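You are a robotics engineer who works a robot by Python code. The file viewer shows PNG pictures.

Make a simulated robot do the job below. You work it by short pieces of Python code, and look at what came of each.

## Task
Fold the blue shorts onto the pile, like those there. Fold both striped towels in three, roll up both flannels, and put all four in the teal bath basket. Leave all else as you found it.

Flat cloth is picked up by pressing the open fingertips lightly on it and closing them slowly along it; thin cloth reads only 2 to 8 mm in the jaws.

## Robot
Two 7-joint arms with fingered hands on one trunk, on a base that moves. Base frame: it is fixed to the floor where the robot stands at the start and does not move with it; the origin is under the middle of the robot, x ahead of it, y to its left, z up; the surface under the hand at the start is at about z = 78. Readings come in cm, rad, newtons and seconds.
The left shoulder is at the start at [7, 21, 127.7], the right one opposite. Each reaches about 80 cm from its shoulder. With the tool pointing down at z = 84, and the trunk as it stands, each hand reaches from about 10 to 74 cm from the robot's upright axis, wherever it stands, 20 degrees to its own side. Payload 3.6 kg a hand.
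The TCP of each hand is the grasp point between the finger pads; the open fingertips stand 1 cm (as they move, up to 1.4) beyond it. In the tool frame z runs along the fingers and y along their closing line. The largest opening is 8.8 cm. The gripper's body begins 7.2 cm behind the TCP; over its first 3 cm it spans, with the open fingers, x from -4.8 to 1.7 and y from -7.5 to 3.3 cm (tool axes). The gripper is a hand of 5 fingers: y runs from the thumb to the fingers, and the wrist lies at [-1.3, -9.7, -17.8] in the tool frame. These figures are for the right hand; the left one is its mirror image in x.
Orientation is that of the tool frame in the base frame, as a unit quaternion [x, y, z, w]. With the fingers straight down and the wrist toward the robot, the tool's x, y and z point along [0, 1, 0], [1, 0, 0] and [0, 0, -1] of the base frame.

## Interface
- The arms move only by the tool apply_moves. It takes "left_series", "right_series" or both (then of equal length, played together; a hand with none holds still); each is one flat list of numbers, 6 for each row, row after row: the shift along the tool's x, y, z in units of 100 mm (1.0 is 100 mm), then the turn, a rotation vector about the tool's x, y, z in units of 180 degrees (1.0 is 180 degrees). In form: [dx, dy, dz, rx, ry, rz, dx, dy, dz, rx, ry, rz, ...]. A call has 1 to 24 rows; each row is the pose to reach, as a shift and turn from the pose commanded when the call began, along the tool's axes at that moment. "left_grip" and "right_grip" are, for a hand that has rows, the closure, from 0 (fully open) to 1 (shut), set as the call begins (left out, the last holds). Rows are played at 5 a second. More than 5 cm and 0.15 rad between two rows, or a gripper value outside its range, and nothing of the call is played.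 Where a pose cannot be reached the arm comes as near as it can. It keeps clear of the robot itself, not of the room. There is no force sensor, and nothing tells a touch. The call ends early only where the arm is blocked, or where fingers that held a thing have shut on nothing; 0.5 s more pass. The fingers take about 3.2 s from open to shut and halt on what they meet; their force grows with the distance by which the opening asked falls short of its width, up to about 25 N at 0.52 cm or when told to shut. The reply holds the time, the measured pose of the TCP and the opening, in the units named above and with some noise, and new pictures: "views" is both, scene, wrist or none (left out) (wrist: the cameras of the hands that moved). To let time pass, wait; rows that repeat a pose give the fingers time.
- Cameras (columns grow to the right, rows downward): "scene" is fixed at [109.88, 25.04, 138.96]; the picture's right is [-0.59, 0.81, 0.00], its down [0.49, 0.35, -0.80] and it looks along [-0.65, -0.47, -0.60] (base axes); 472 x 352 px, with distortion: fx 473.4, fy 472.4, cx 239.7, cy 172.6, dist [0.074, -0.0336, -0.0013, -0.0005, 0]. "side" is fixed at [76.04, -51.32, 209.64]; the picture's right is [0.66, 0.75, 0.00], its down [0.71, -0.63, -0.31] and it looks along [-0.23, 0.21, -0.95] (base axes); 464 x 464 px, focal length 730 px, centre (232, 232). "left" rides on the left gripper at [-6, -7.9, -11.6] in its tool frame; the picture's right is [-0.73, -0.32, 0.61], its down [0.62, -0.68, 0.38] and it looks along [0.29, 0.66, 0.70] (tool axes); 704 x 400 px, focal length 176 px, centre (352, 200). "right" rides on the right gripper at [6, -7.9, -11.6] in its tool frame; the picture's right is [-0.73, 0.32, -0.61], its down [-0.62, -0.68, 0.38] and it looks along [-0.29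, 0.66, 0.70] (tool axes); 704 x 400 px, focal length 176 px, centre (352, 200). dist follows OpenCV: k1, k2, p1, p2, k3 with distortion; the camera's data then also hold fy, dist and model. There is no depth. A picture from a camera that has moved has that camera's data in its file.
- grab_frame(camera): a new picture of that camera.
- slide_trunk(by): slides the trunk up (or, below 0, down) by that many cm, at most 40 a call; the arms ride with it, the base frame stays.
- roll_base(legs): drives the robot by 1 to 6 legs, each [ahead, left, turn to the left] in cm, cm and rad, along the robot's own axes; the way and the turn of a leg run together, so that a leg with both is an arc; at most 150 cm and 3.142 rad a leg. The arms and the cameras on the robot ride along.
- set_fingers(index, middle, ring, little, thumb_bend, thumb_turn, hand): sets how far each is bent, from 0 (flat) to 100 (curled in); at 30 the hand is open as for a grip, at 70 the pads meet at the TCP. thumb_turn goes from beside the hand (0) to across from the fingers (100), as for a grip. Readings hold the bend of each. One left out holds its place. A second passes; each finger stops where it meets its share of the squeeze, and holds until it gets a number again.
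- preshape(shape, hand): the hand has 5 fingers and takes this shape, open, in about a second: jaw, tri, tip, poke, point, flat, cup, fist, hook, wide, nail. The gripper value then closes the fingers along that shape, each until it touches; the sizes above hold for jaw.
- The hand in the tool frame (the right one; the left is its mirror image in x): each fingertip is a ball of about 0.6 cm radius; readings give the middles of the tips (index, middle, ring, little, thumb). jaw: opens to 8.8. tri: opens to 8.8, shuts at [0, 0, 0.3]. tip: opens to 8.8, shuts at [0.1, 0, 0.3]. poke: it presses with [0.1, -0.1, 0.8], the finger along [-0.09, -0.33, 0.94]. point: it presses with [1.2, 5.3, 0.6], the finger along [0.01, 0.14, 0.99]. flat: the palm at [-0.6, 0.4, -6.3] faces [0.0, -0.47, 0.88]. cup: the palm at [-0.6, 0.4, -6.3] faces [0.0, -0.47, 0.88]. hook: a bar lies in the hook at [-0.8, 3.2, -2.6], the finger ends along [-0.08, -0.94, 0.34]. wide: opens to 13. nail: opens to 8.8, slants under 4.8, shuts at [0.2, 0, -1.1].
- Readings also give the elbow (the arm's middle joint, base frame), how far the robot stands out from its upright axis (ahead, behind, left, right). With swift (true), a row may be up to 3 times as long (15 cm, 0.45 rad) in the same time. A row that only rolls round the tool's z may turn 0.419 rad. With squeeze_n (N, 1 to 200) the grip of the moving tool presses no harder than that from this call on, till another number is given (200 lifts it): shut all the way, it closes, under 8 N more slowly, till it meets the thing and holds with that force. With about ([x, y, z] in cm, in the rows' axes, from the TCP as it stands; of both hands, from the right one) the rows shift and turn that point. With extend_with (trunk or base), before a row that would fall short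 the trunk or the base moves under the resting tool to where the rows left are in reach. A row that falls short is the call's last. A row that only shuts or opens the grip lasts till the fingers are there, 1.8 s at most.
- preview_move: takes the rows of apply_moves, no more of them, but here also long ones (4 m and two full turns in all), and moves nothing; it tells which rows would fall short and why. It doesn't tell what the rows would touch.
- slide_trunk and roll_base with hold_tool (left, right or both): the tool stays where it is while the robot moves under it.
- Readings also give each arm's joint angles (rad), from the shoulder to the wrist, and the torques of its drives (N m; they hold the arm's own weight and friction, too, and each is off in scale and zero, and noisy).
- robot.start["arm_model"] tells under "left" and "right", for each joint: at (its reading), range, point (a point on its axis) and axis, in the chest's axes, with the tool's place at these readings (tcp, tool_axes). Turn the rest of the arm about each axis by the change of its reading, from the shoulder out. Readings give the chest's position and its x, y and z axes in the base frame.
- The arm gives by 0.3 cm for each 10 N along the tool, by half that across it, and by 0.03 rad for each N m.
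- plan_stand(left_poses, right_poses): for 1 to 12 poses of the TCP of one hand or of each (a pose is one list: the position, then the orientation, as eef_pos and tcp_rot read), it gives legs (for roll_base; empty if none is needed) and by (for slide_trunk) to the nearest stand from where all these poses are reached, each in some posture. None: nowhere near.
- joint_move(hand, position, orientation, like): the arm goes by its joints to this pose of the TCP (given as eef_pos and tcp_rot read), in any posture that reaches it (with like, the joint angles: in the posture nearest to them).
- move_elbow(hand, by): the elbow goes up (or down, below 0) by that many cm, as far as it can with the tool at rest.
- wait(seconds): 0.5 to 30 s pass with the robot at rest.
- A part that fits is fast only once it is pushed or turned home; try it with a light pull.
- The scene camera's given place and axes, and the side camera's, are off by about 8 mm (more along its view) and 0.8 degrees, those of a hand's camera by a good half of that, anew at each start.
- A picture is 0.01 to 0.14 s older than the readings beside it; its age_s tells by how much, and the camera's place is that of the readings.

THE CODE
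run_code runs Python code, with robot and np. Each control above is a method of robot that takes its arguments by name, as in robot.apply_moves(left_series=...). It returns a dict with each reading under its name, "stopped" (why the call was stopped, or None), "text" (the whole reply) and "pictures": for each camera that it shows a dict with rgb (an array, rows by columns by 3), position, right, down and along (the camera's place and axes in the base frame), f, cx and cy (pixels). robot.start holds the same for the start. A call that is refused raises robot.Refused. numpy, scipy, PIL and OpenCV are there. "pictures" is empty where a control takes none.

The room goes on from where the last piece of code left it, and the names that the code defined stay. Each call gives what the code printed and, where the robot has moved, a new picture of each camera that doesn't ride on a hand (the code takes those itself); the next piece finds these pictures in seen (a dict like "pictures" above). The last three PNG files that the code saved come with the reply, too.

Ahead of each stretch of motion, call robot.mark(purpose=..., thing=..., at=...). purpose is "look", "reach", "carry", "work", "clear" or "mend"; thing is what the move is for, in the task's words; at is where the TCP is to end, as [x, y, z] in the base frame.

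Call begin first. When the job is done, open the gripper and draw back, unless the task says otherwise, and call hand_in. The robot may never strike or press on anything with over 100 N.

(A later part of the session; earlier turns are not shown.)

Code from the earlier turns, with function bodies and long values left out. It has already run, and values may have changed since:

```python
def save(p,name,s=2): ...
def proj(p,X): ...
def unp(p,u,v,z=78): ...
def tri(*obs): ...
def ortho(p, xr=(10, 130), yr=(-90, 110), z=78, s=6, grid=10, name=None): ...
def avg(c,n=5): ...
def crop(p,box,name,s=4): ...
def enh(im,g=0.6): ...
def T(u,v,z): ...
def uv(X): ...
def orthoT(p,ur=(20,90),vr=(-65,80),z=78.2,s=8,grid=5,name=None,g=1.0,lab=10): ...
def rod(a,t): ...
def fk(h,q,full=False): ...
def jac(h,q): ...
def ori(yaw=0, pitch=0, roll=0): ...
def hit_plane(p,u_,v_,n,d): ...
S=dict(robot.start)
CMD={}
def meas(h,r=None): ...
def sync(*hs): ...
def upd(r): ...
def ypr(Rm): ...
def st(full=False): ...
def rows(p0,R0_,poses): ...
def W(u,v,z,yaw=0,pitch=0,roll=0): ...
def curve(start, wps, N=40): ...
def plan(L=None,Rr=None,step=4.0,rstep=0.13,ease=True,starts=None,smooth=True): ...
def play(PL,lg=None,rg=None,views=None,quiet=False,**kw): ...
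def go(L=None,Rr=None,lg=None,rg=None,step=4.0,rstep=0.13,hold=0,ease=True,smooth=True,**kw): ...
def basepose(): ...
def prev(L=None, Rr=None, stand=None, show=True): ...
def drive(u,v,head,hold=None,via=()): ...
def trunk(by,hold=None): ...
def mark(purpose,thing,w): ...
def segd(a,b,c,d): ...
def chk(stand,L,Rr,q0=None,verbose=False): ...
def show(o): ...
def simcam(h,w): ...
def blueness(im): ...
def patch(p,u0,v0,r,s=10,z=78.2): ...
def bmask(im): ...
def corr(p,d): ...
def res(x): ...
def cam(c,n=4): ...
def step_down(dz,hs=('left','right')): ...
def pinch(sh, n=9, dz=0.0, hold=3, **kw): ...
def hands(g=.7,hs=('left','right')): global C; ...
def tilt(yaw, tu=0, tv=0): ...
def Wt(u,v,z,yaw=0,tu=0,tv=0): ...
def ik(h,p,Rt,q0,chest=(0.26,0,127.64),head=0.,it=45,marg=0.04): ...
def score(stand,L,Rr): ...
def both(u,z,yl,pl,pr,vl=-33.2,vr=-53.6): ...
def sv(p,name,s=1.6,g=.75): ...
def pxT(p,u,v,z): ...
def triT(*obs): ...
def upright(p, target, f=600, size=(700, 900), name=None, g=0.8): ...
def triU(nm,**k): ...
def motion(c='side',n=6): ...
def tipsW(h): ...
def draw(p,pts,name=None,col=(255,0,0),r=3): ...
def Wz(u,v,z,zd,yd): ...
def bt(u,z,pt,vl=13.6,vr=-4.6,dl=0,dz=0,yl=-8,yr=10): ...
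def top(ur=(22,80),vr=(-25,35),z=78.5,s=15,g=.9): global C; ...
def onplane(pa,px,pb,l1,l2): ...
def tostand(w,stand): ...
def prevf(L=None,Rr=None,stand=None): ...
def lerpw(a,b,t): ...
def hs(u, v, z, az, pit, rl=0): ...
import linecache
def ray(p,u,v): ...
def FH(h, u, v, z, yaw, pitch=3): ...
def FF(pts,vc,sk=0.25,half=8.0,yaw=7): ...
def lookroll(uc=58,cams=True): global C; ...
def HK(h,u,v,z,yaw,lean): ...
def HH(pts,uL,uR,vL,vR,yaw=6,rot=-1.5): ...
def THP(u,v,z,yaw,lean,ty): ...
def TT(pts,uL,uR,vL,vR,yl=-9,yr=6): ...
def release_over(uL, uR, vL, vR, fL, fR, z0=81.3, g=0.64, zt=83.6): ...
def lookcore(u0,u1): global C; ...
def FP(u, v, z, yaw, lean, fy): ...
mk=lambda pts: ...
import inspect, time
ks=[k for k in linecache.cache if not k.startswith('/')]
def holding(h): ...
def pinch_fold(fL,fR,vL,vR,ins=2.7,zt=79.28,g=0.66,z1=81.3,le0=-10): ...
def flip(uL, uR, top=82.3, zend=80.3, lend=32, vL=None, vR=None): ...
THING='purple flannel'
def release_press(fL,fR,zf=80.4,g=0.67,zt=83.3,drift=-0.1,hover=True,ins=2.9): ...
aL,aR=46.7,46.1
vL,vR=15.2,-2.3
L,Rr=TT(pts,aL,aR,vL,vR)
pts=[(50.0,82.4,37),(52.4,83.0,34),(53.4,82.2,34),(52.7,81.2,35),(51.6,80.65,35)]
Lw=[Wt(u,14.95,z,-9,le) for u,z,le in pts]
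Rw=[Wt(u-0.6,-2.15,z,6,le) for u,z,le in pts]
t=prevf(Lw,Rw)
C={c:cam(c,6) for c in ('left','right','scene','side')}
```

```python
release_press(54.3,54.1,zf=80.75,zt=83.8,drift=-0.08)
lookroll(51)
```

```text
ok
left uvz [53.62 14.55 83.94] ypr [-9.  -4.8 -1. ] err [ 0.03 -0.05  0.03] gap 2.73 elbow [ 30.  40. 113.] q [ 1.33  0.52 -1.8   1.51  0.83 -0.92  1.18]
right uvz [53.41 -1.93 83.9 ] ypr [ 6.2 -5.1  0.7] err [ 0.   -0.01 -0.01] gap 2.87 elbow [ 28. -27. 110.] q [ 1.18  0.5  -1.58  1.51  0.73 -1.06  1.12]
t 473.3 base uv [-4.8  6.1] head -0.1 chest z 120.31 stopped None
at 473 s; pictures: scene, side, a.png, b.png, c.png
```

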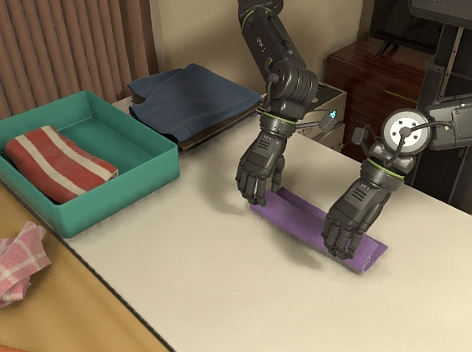

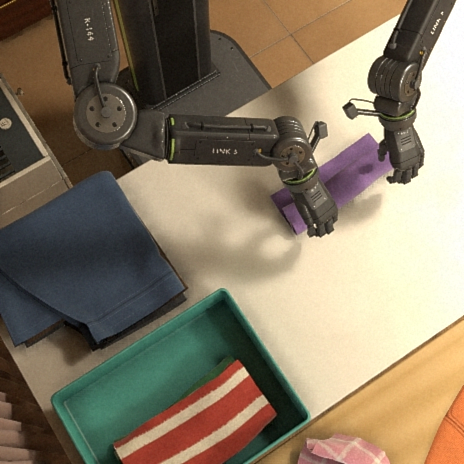

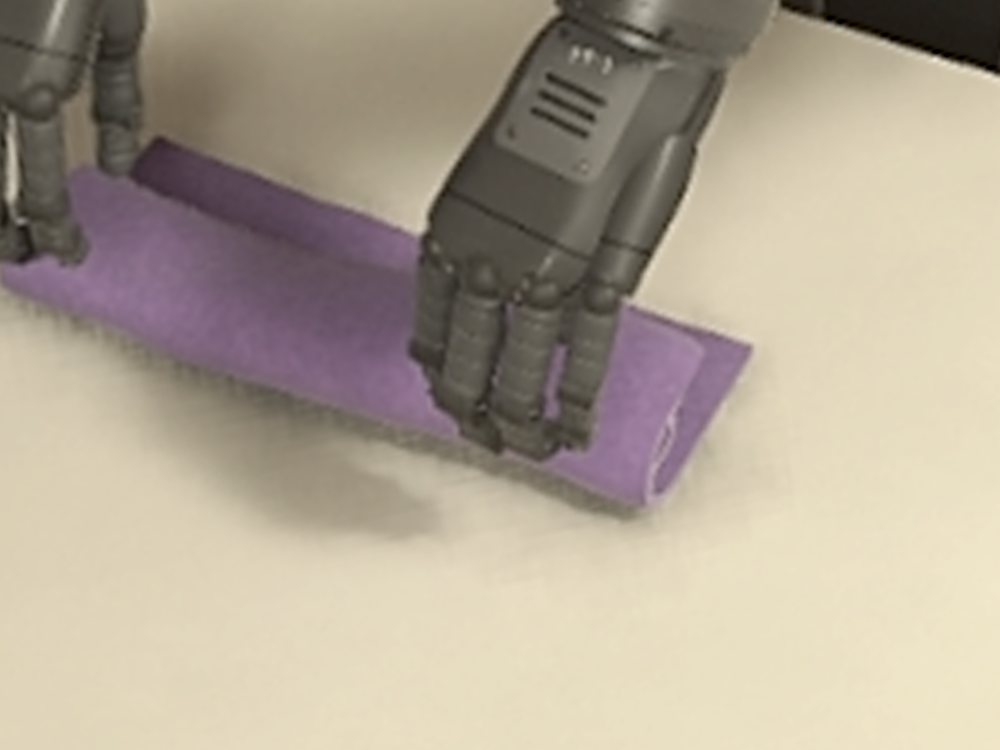

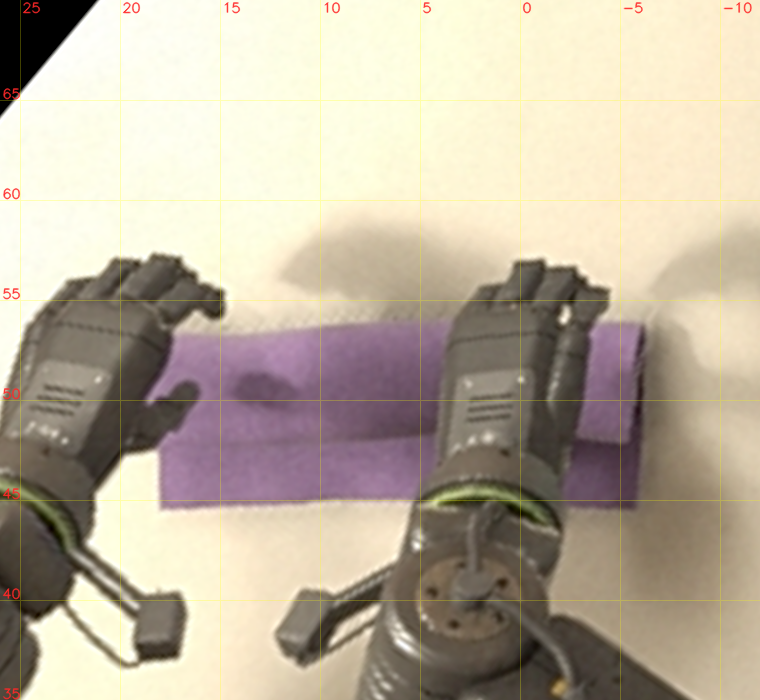

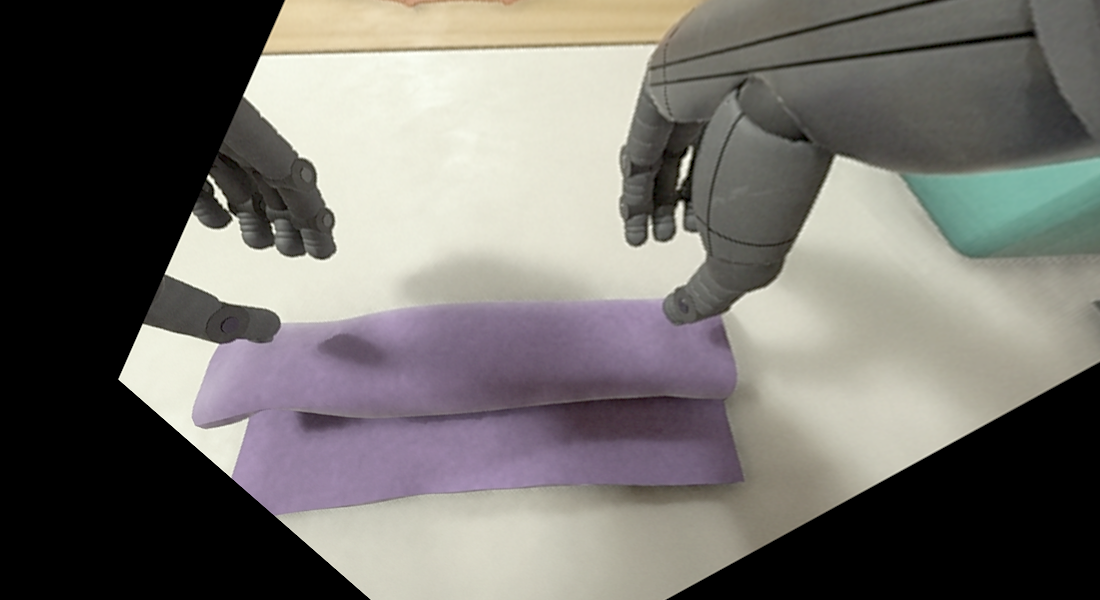

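```python
print(prevf([Wt(50,15,81,-9,-10),Wt(44.3,15,80.7,-9,32)],[Wt(50,-2.3,81,6,-10),Wt(45,-2.3,80.7,6,32)]))
mark('reach',THING,THP(50.3,15.0,79.4,-9,-10,-2.2))
ok=pinch_fold(53.2,53.9,14.9,-2.4,ins=2.9,zt=79.4,z1=82.0);print(ok)
lookroll(50)
```

```text
ok
ok
left [[54.3, 13.7, 78.7], [54.6, 15.0, 78.7], [54.9, 16.3, 79.0], [55.5, 17.6, 80.0], [50.3, 14.8, 79.5]]
right [[55.2, -1.5, 78.8], [55.4, -2.8, 78.8], [55.6, -4.3, 79.1], [56.0, -5.5, 80.1], [51.1, -2.4, 79.5]]
left uvz [51.3  14.58 79.61] ypr [ -9.3 -12.1  -2.1] err [-0.03 -0.17  0.12] gap 0.0 elbow [ 30.  39. 111.] q [ 1.28  0.48 -1.82  1.42  0.95 -0.88  1.09]
   bend [67.0, 70.0, 71.0, 72.0, 65.0, 100.0] tips [[-0.5, 0.48, 0.41], [0.87, 0.27, 0.36], [2.27, -0.12, 0.08], [3.61, 0.09, -1.0], [-0.12, -1.24, 0.3]] tau [13.53, 1.07, 4.69, 0.04, -0.37, -0.27, 0.07]
right uvz [52.09 -2.24 79.72] ypr [  6.3 -11.7   1.3] err [0.05 0.05 0.23] gap 0.0 elbow [ 28. -26. 108.] q [ 1.15  0.46 -1.61  1.38  0.85 -1.01  1.04]
   bend [71.0, 71.0, 72.0, 72.0, 65.0, 100.0] tips [[0.45, 0.16, 0.29], [-0.59, 0.19, 0.37], [-2.27, -0.03, 0.06], [-3.63, -0.06, -0.99], [0.22, -1.11, 0.24]] tau [11.51, 1.5, 3.71, 1.05, -0.18, -0.19, -0.13]
t 477.3 base uv [-4.8  6.1] head -0.1 chest z 120.22 stopped None
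True
at 477 s; pictures: scene, side, a.png, b.png, c.png
```

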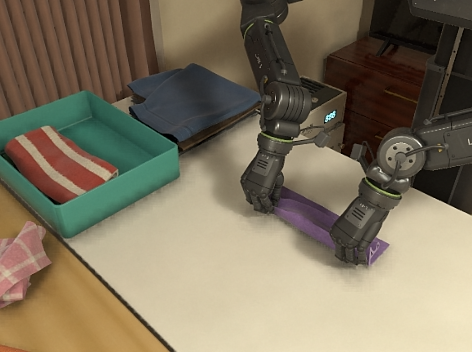

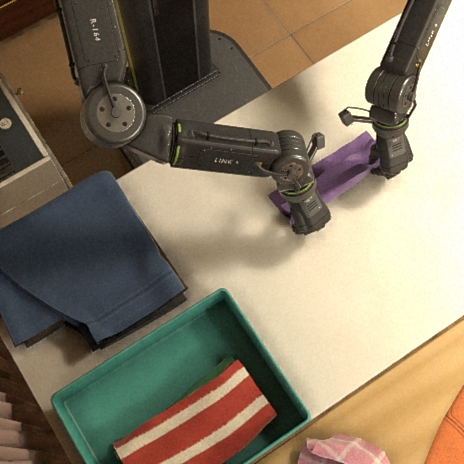

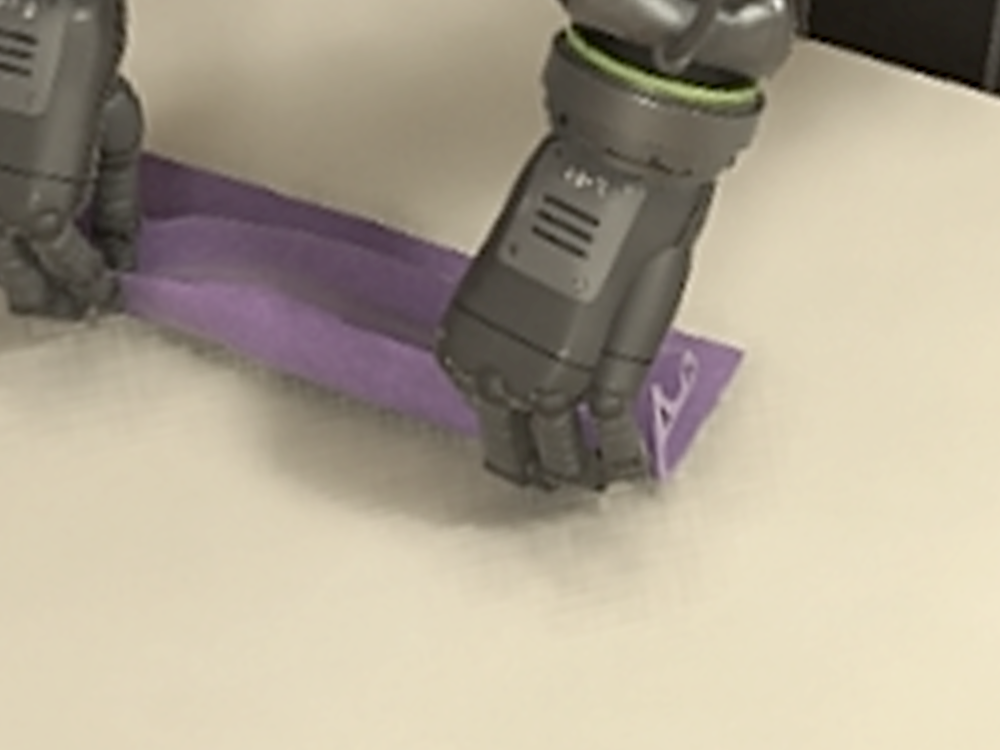

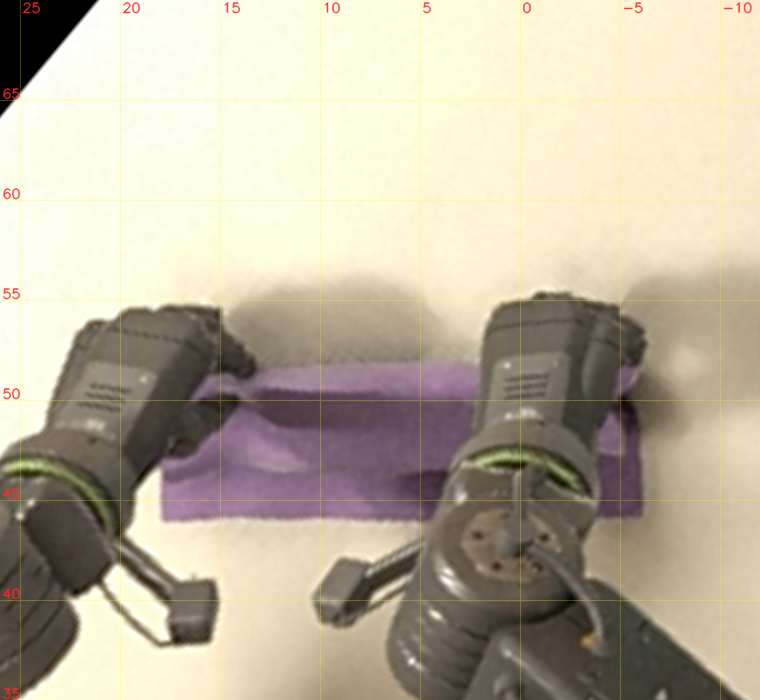

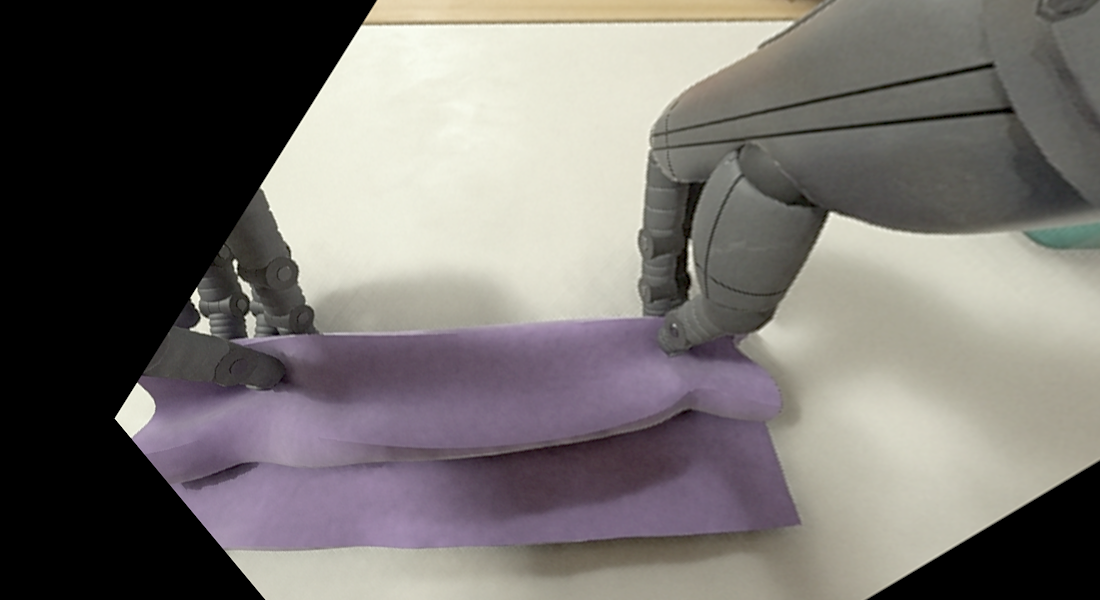

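```python
flip(43.7,44.3,top=83.3,zend=80.8,vL=14.8,vR=-2.3)
lookroll(46)
```

```text
ok
left uvz [43.66 14.68 80.9 ] ypr [-10.8  31.5   5.4] err [-0.04 -0.12  0.1 ] gap 0.0 elbow [ 23.  44. 104.] q [ 0.94  0.66 -1.88  1.94 -0.48 -1.3   1.81]
   bend [65.0, 70.0, 72.0, 72.0, 66.0, 100.0] tips [[-0.59, 0.64, 0.55], [0.97, 0.3, 0.45], [2.27, -0.12, 0.08], [3.66, -0.05, -0.93], [-0.11, -1.03, 0.19]] tau [10.01, 2.21, 4.55, 2.33, -0.49, -0.48, 0.1]
right uvz [44.3 -2.3 80.9] ypr [ 7.3 31.9 -3.7] err [0.  0.  0.1] gap 0.0 elbow [ 21. -31. 102.] q [ 0.83  0.64 -1.74  1.9  -0.5  -1.28  1.75]
   bend [69.0, 70.0, 72.0, 72.0, 67.0, 100.0] tips [[0.6, 0.29, 0.47], [-0.89, 0.28, 0.56], [-2.31, -0.13, 0.06], [-3.63, -0.06, -0.99], [0.19, -0.91, 0.23]] tau [8.5, 2.66, 3.5, 3.07, -0.16, -0.39, -0.15]
t 480.6 base uv [-4.8  6.1] head -0.1 chest z 120.24 stopped None
at 481 s; pictures: scene, side, a.png, b.png, c.png
```

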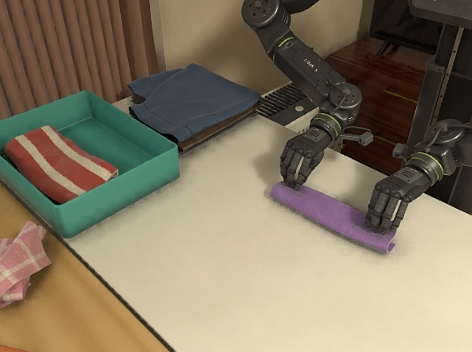

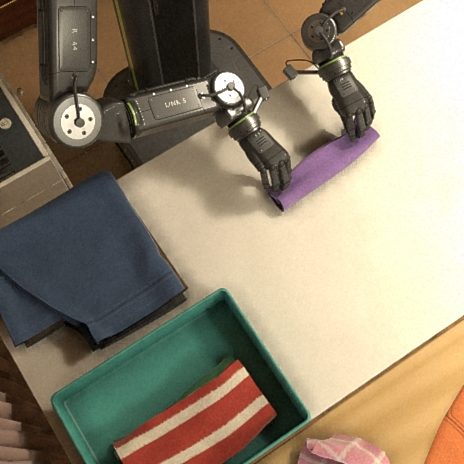

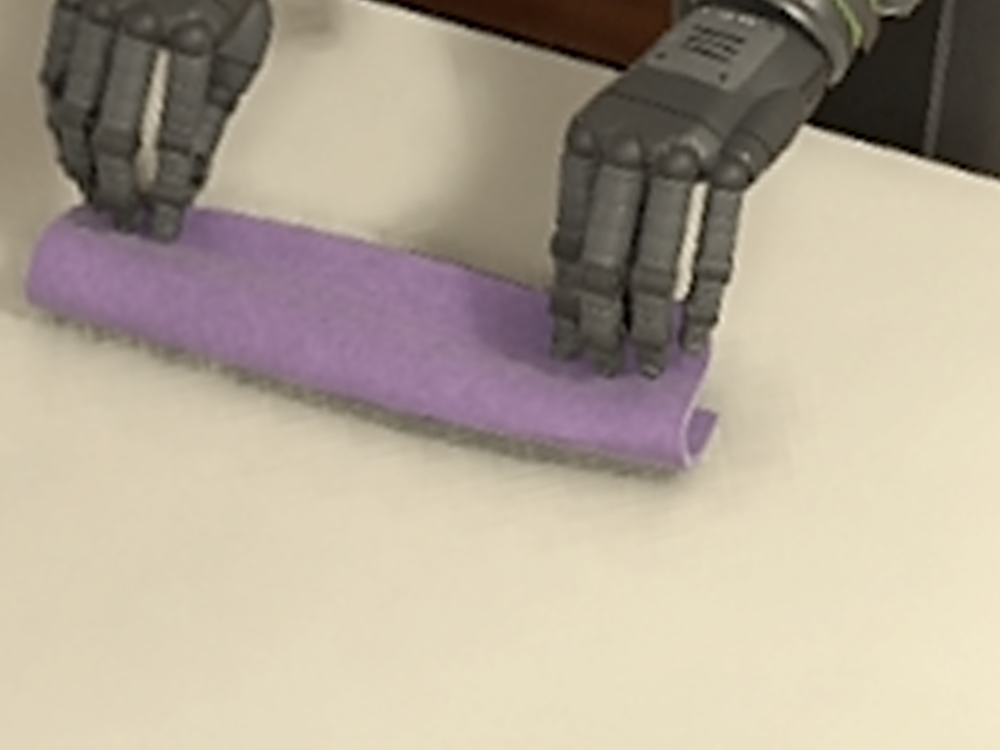

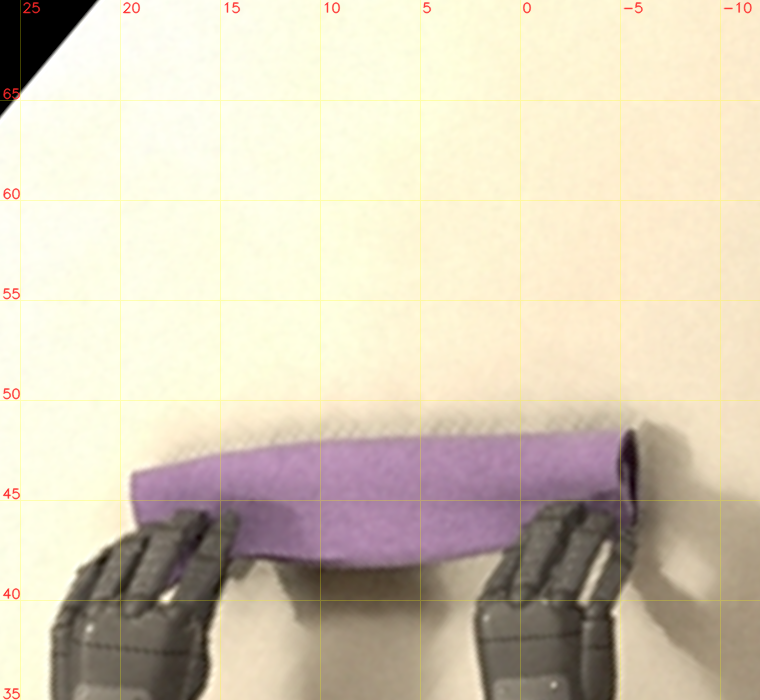

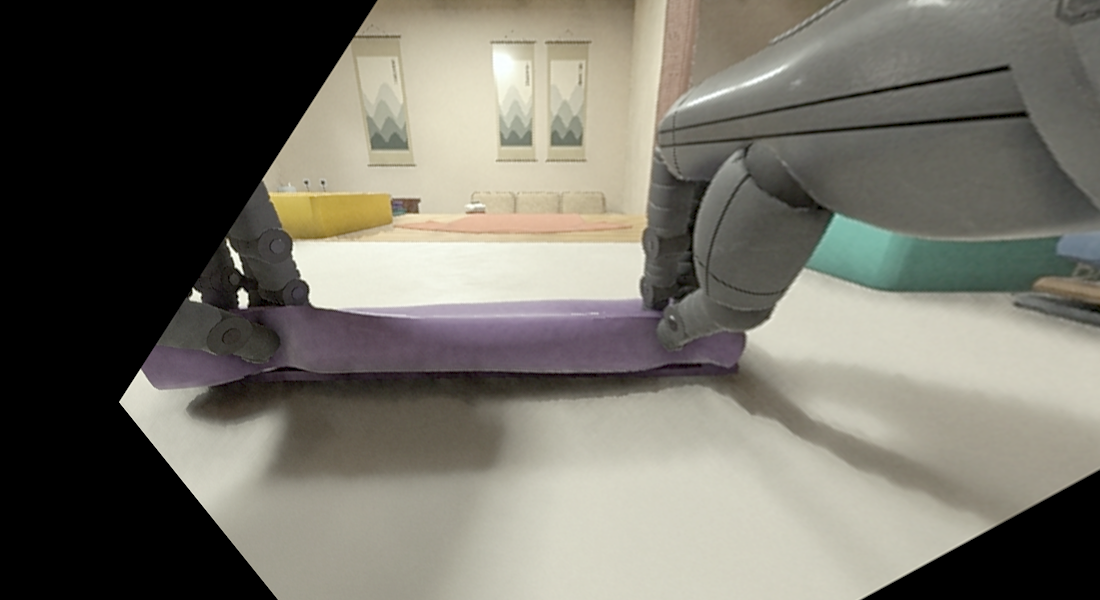

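```python
C={c:cam(c,10) for c in ('left','right','scene','side')}
a=upright(C['left'],T(44,12,80),f=420,size=(1100,400),name=None,g=.6)
upright(C['left'],T(44,10,80),f=420,size=(1100,500),name='a.png',g=.6)
upright(C['scene'],T(45,18,79.5),f=7000,size=(900,700),name='b.png',g=.7)
orthoT(C['side'],(38,52),(-10,0),z=79.3,s=60,name='c.png',g=.4,grid=1);
```

```text
at 481 s; pictures: a.png, b.png, c.png
```

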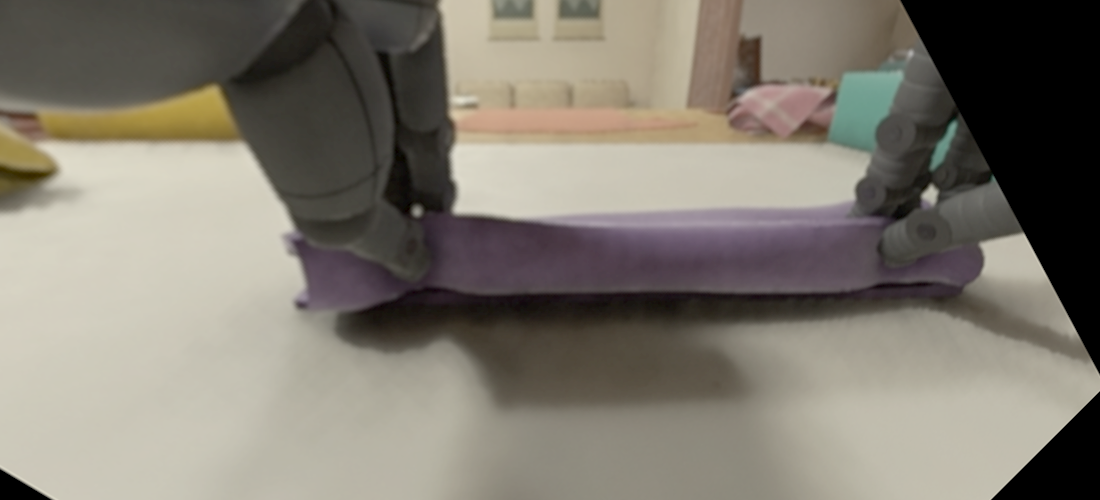

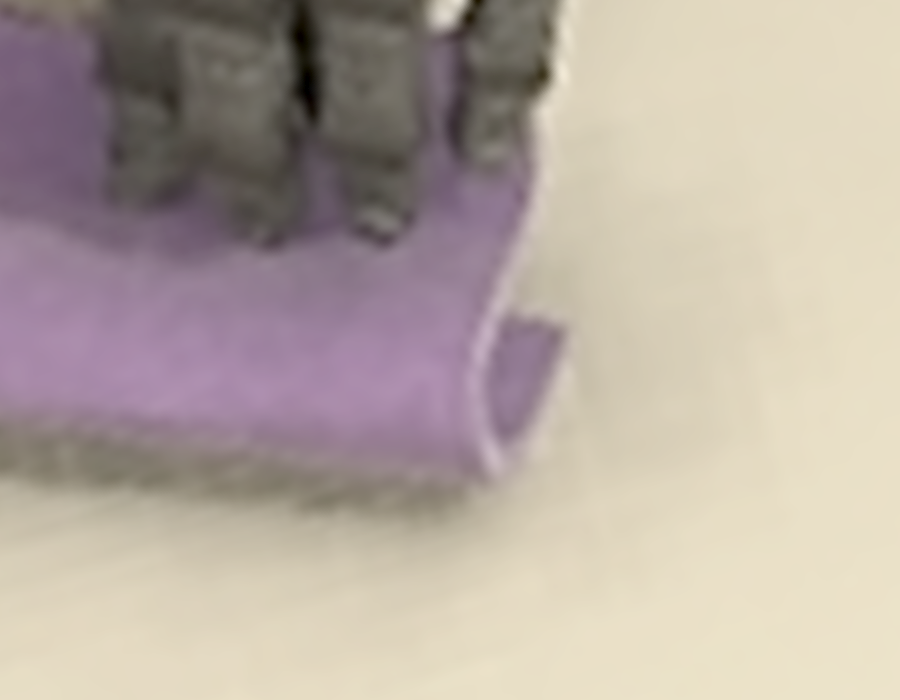

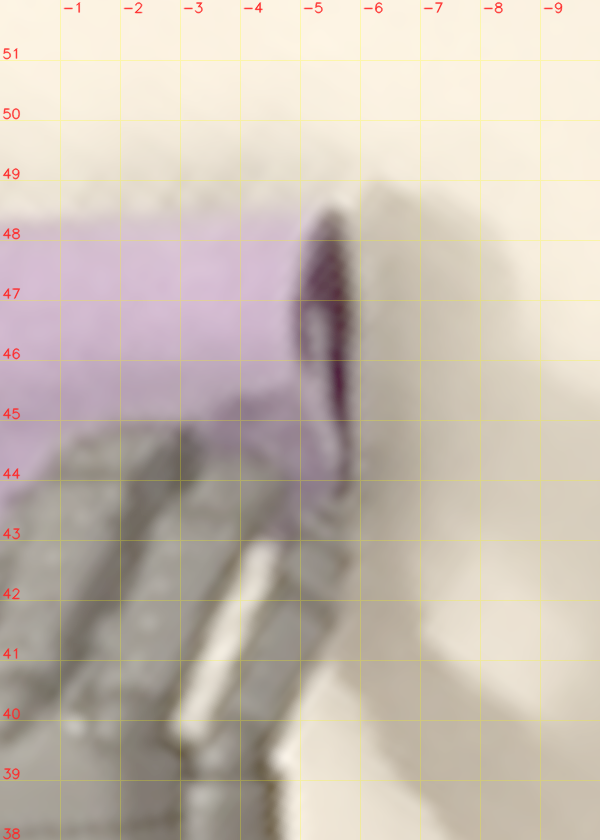

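```python
orthoT(C['side'],(50,86),(-63,-19),z=78.8,s=20,name='a.png',g=.7,grid=2)
orthoT(C['side'],(50,86),(-63,-19),z=85.9,s=20,name='b.png',g=.7,grid=2)
orthoT(C['scene'],(50,86),(-63,-19),z=85.9,s=20,name='c.png',g=.7,grid=2)
print(uv(C['side']['position']))
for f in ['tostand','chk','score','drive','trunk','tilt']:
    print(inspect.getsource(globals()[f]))
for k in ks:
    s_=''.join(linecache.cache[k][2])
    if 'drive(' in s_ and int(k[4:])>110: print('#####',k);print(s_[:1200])
```

```text
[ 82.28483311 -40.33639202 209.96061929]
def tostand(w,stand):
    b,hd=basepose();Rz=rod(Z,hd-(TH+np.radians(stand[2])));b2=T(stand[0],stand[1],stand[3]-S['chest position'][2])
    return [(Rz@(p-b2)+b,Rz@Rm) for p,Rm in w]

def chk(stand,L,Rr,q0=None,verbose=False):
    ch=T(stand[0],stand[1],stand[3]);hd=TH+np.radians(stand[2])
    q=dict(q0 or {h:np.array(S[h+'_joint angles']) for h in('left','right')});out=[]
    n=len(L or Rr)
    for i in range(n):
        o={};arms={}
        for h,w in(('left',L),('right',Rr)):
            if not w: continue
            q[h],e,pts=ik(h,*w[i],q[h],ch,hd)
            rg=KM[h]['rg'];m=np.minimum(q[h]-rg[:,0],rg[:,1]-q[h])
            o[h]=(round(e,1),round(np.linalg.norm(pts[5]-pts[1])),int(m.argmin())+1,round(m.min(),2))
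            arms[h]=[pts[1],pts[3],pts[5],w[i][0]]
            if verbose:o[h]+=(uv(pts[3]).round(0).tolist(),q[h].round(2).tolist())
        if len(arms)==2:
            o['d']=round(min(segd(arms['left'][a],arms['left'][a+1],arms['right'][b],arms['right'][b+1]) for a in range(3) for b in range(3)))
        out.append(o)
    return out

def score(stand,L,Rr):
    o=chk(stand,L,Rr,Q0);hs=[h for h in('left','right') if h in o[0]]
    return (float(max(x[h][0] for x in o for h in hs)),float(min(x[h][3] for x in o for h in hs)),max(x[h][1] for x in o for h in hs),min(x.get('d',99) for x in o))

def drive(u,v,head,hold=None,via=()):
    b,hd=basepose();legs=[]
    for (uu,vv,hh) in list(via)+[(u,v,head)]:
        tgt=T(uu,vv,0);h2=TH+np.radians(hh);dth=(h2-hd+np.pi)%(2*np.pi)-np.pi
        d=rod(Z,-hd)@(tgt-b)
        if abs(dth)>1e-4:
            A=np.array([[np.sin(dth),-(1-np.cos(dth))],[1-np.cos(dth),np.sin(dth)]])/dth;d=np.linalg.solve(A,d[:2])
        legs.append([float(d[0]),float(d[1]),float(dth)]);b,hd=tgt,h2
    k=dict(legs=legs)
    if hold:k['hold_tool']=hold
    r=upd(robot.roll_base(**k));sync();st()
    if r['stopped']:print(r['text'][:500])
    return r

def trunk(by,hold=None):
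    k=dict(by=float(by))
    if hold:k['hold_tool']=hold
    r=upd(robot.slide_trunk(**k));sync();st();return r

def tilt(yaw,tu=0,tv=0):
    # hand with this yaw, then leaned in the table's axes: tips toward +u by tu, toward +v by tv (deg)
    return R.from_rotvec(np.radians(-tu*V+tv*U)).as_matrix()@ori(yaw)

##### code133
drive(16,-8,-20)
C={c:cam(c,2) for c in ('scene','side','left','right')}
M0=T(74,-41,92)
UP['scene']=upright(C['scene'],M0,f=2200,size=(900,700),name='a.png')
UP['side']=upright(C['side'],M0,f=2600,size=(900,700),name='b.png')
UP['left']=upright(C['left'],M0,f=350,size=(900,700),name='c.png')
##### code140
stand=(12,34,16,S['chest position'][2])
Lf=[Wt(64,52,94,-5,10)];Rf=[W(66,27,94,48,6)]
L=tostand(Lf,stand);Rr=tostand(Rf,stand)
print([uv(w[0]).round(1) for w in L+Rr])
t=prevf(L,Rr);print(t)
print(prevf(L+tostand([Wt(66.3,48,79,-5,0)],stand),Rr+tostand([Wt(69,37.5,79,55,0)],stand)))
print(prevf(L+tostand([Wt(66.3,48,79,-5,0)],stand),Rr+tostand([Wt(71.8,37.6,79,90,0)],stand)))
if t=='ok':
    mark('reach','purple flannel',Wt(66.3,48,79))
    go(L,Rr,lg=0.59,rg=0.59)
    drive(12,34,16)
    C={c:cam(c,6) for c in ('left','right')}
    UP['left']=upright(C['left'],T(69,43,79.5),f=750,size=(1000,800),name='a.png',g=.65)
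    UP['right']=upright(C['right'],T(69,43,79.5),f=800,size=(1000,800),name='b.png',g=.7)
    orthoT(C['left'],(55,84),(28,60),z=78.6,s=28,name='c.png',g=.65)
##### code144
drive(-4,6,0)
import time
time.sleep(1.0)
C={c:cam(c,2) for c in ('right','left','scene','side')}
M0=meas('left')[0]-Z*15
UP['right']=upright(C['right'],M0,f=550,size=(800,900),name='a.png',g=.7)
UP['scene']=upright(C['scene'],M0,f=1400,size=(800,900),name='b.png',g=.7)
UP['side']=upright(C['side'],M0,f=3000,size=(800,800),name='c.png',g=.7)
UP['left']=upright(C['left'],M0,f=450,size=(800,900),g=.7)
at 481 s; pictures: a.png, b.png, c.png
```

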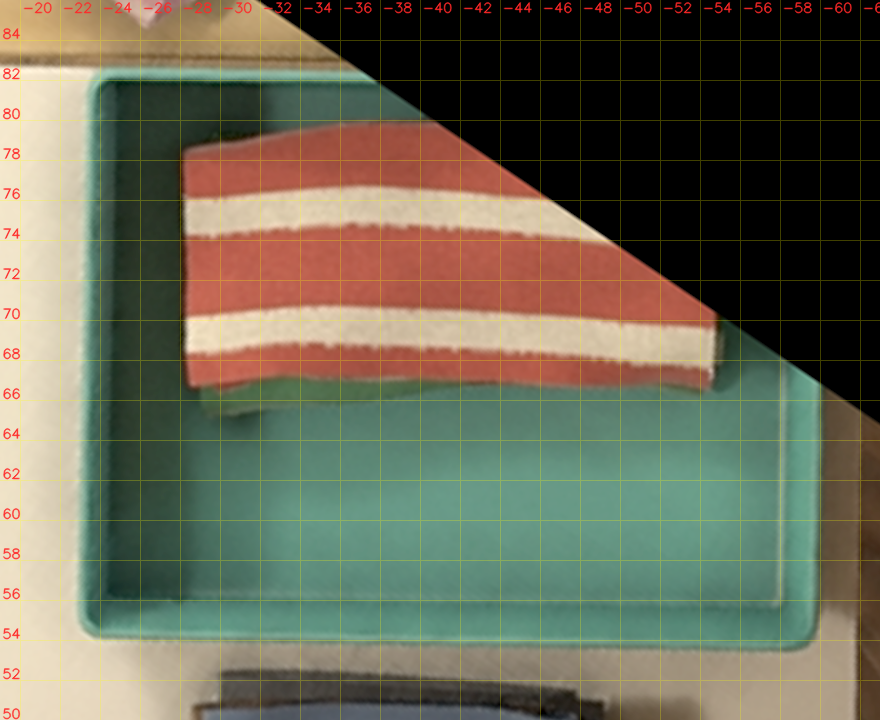

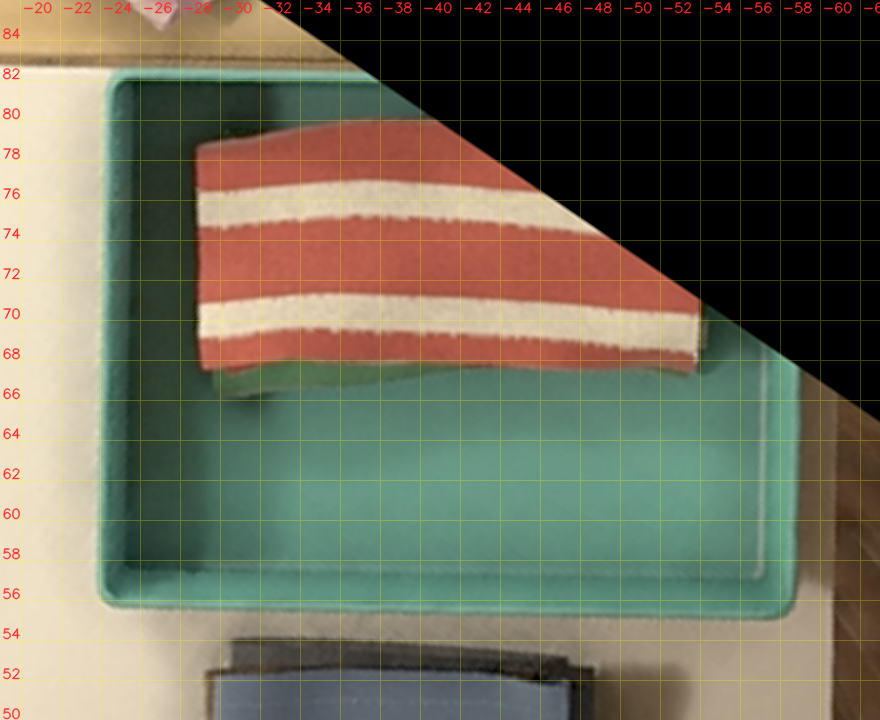

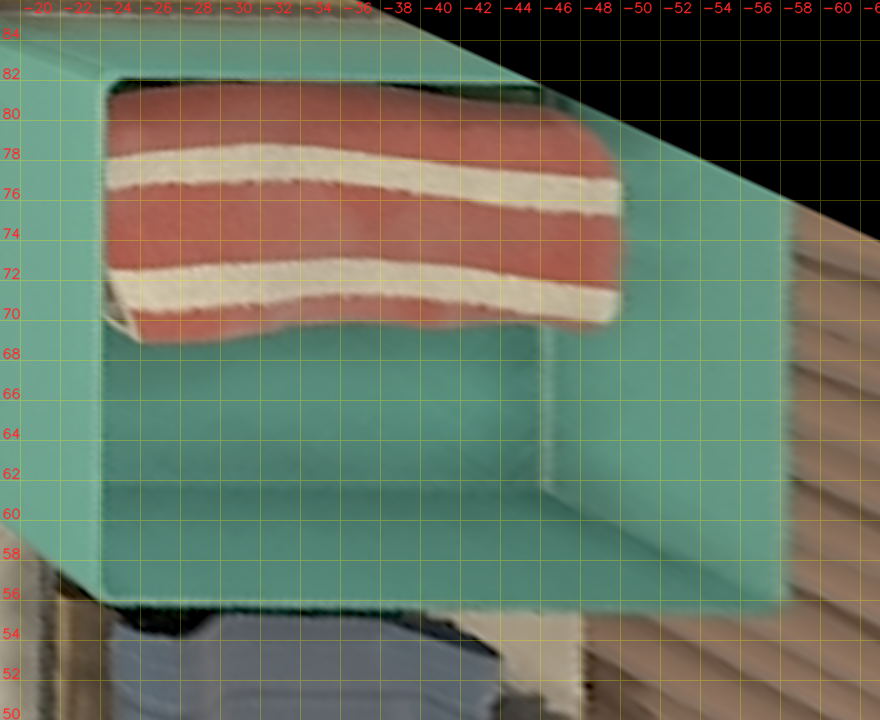

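```python
print({k:S[k] for k in S if 'stands' in k or 'out' in k})
Q0={h:np.array(S[h+'_joint angles']) for h in('left','right')}
for stand in [(16,-8,-20,120.3),(16,-8,-20,126),(12,-6,-20,120.3),(12,-6,-20,126),(10,-6,-25,120.3),(10,-6,-25,126)]:
    for le in(-5,-15,-25):
        for yl,yr in((-12,1),(-20,-8)):
            L=[Wt(60.3,-33.4,92,yl,le*.5),Wt(60.3,-33.4,80.3,yl,le)];Rr=[Wt(60.3,-50.5,92,yr,le*.5),Wt(60.3,-50.5,80.3,yr,le)]
            print(stand,le,(yl,yr),score(stand,L,Rr))
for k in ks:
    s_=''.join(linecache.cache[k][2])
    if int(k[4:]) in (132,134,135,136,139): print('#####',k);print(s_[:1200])
```

```text
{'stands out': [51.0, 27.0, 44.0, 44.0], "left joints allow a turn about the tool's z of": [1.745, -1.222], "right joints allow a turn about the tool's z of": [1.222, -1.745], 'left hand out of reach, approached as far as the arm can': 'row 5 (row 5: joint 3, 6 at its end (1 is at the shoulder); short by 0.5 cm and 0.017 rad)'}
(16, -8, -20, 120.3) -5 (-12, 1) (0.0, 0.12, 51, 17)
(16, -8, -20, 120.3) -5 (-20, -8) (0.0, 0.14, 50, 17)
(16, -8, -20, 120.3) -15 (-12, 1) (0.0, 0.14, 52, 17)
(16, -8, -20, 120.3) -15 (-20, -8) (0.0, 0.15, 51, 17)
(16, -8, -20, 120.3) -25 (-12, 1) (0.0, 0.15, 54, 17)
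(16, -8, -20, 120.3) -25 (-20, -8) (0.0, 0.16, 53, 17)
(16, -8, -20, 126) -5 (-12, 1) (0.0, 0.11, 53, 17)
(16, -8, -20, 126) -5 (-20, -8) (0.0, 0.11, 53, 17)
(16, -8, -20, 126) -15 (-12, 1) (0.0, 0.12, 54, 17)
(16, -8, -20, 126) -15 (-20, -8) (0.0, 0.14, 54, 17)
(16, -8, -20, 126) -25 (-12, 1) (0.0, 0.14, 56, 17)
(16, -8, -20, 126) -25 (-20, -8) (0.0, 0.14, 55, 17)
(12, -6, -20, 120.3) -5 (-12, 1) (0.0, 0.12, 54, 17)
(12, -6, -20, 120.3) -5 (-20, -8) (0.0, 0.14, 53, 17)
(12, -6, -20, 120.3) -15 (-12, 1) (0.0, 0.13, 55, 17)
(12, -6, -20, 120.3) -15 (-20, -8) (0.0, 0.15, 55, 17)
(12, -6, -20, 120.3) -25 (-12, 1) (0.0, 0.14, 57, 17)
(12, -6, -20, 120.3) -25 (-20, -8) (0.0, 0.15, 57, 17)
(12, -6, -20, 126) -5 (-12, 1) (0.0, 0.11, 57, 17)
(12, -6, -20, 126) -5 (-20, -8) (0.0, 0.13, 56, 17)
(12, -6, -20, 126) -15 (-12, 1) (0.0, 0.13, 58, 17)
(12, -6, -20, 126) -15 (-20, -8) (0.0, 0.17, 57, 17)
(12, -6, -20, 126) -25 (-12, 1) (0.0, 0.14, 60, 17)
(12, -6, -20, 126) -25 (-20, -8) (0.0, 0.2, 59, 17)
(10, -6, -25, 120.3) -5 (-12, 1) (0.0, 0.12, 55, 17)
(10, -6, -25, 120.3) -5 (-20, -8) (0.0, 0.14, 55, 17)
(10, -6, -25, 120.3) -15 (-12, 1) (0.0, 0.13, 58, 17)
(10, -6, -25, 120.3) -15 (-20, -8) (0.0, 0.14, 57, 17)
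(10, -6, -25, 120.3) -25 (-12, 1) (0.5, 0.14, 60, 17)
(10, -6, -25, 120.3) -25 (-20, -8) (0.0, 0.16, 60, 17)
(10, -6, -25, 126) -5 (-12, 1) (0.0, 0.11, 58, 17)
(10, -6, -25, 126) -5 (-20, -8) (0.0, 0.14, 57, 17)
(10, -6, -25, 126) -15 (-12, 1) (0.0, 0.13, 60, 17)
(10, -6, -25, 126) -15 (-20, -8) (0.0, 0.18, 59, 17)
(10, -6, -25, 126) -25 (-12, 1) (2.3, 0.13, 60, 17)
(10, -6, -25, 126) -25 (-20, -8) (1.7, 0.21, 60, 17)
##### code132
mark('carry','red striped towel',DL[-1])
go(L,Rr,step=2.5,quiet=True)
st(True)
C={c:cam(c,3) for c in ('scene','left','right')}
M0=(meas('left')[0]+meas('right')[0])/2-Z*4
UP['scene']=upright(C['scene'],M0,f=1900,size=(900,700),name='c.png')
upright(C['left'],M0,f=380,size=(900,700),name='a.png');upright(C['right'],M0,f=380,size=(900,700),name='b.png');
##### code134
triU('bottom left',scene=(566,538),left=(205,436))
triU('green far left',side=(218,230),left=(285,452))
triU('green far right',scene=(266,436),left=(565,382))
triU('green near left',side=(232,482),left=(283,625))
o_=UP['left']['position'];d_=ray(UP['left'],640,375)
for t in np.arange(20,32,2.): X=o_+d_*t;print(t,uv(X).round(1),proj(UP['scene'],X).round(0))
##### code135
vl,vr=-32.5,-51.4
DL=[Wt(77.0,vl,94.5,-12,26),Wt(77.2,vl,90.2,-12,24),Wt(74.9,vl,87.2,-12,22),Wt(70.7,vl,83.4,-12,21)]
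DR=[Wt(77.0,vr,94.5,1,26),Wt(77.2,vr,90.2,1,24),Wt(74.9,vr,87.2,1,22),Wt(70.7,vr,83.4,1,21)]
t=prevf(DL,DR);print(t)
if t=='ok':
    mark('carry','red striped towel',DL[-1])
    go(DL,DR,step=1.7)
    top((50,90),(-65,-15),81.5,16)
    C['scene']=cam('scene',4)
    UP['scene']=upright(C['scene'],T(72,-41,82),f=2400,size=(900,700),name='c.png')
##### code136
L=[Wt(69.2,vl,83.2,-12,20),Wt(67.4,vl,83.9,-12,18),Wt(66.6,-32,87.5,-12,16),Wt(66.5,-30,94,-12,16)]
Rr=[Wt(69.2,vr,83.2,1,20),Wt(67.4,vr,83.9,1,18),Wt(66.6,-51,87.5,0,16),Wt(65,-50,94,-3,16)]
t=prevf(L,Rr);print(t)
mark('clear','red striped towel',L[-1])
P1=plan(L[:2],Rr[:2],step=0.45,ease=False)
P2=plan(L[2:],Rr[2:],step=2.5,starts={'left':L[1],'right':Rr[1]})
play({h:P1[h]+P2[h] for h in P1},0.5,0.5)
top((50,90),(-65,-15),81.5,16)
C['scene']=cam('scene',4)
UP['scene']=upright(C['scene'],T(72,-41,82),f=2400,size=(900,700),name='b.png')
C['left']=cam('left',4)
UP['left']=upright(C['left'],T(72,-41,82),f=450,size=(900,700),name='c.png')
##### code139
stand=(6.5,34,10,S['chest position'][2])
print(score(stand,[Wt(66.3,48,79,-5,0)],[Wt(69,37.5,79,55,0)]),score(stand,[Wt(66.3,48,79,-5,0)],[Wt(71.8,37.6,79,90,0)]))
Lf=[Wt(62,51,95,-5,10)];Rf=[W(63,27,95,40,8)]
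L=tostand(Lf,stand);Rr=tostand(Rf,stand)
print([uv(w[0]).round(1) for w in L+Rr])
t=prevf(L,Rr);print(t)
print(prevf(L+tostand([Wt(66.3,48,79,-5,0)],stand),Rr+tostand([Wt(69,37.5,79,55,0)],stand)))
at 481 s; pictures: none, as the robot has not moved
```

```python
def release_wide(cL,cR,zf=80.9,g=0.2,zt=82.2,drift=-0.03):
    PL={};HV={}
    for h,yw,cu in(('left',-9,cL),('right',6,cR)):
        p,Rm=CMD[h];c=uv(p+Rm@np.array([0,.5,.3]));le0=np.degrees(np.arccos(-Rm[2,2]))
        seq=[(0.7,.88),(1.0,.65),(1.3,.42),(1.6,.25),(1.85,.12),(2.1,0.05)]
        PL[h]=[FP(c[0]+drift*(i+1),c[1],c[2]+(zf-c[2])*min(1,(i+1)/3),yw,13+(le0-13)*k,fy) for i,(fy,k) in enumerate(seq)]
        ue=c[0]+drift*6;v_=uv(p)[1]
        HV[h]=[FP(ue+.1,c[1],zf+1.0,yw,15,2.4),FP(ue+.6,c[1],zf+1.9,yw,16,2.7),FP(ue+1.4,c[1],zf+2.4,yw,15,3.0)]
        a=HV[h][-1];b=Wt(cu,v_,zt,yw,6)
        HV[h]+=[lerpw(a,b,t) for t in(.25,.5,.75,1)]
    t=prevf(PL['left']+HV['left'],PL['right']+HV['right']);print(t)
    if t!='ok':return
    mark('reach',THING,HV['left'][-1])
    play({h:PL[h]+HV[h] for h in PL},g,g)
release_wide(44.4,45.5)
for h in('left','right'):print(h,[uv(x).round(1).tolist() for x in tipsW(h)])
lookroll(46)
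```

```text
ok
left uvz [44.38 14.7  82.27] ypr [-8.8  5.8  0.7] err [-0.02 -0.1   0.07] gap 6.98 elbow [ 25.  44. 109.] q [ 1.13  0.68 -1.77  1.95  0.26 -1.14  1.52]
right uvz [45.47 -2.31 82.16] ypr [ 6.2  5.9 -0.6] err [-0.03 -0.01 -0.04] gap 7.19 elbow [ 24. -31. 106.] q [ 1.    0.65 -1.6   1.9   0.25 -1.19  1.43]
t 483.8 base uv [-4.8  6.1] head -0.1 chest z 120.22 stopped None
left [[48.4, 13.6, 82.4], [48.7, 14.9, 82.4], [48.9, 16.3, 82.7], [48.9, 17.6, 84.0], [40.3, 15.4, 81.7]]
right [[49.5, -1.4, 82.1], [49.6, -2.8, 82.3], [49.8, -4.2, 82.6], [49.8, -5.3, 83.8], [41.3, -2.8, 81.5]]
at 484 s; pictures: scene, side, a.png, b.png, c.png
```

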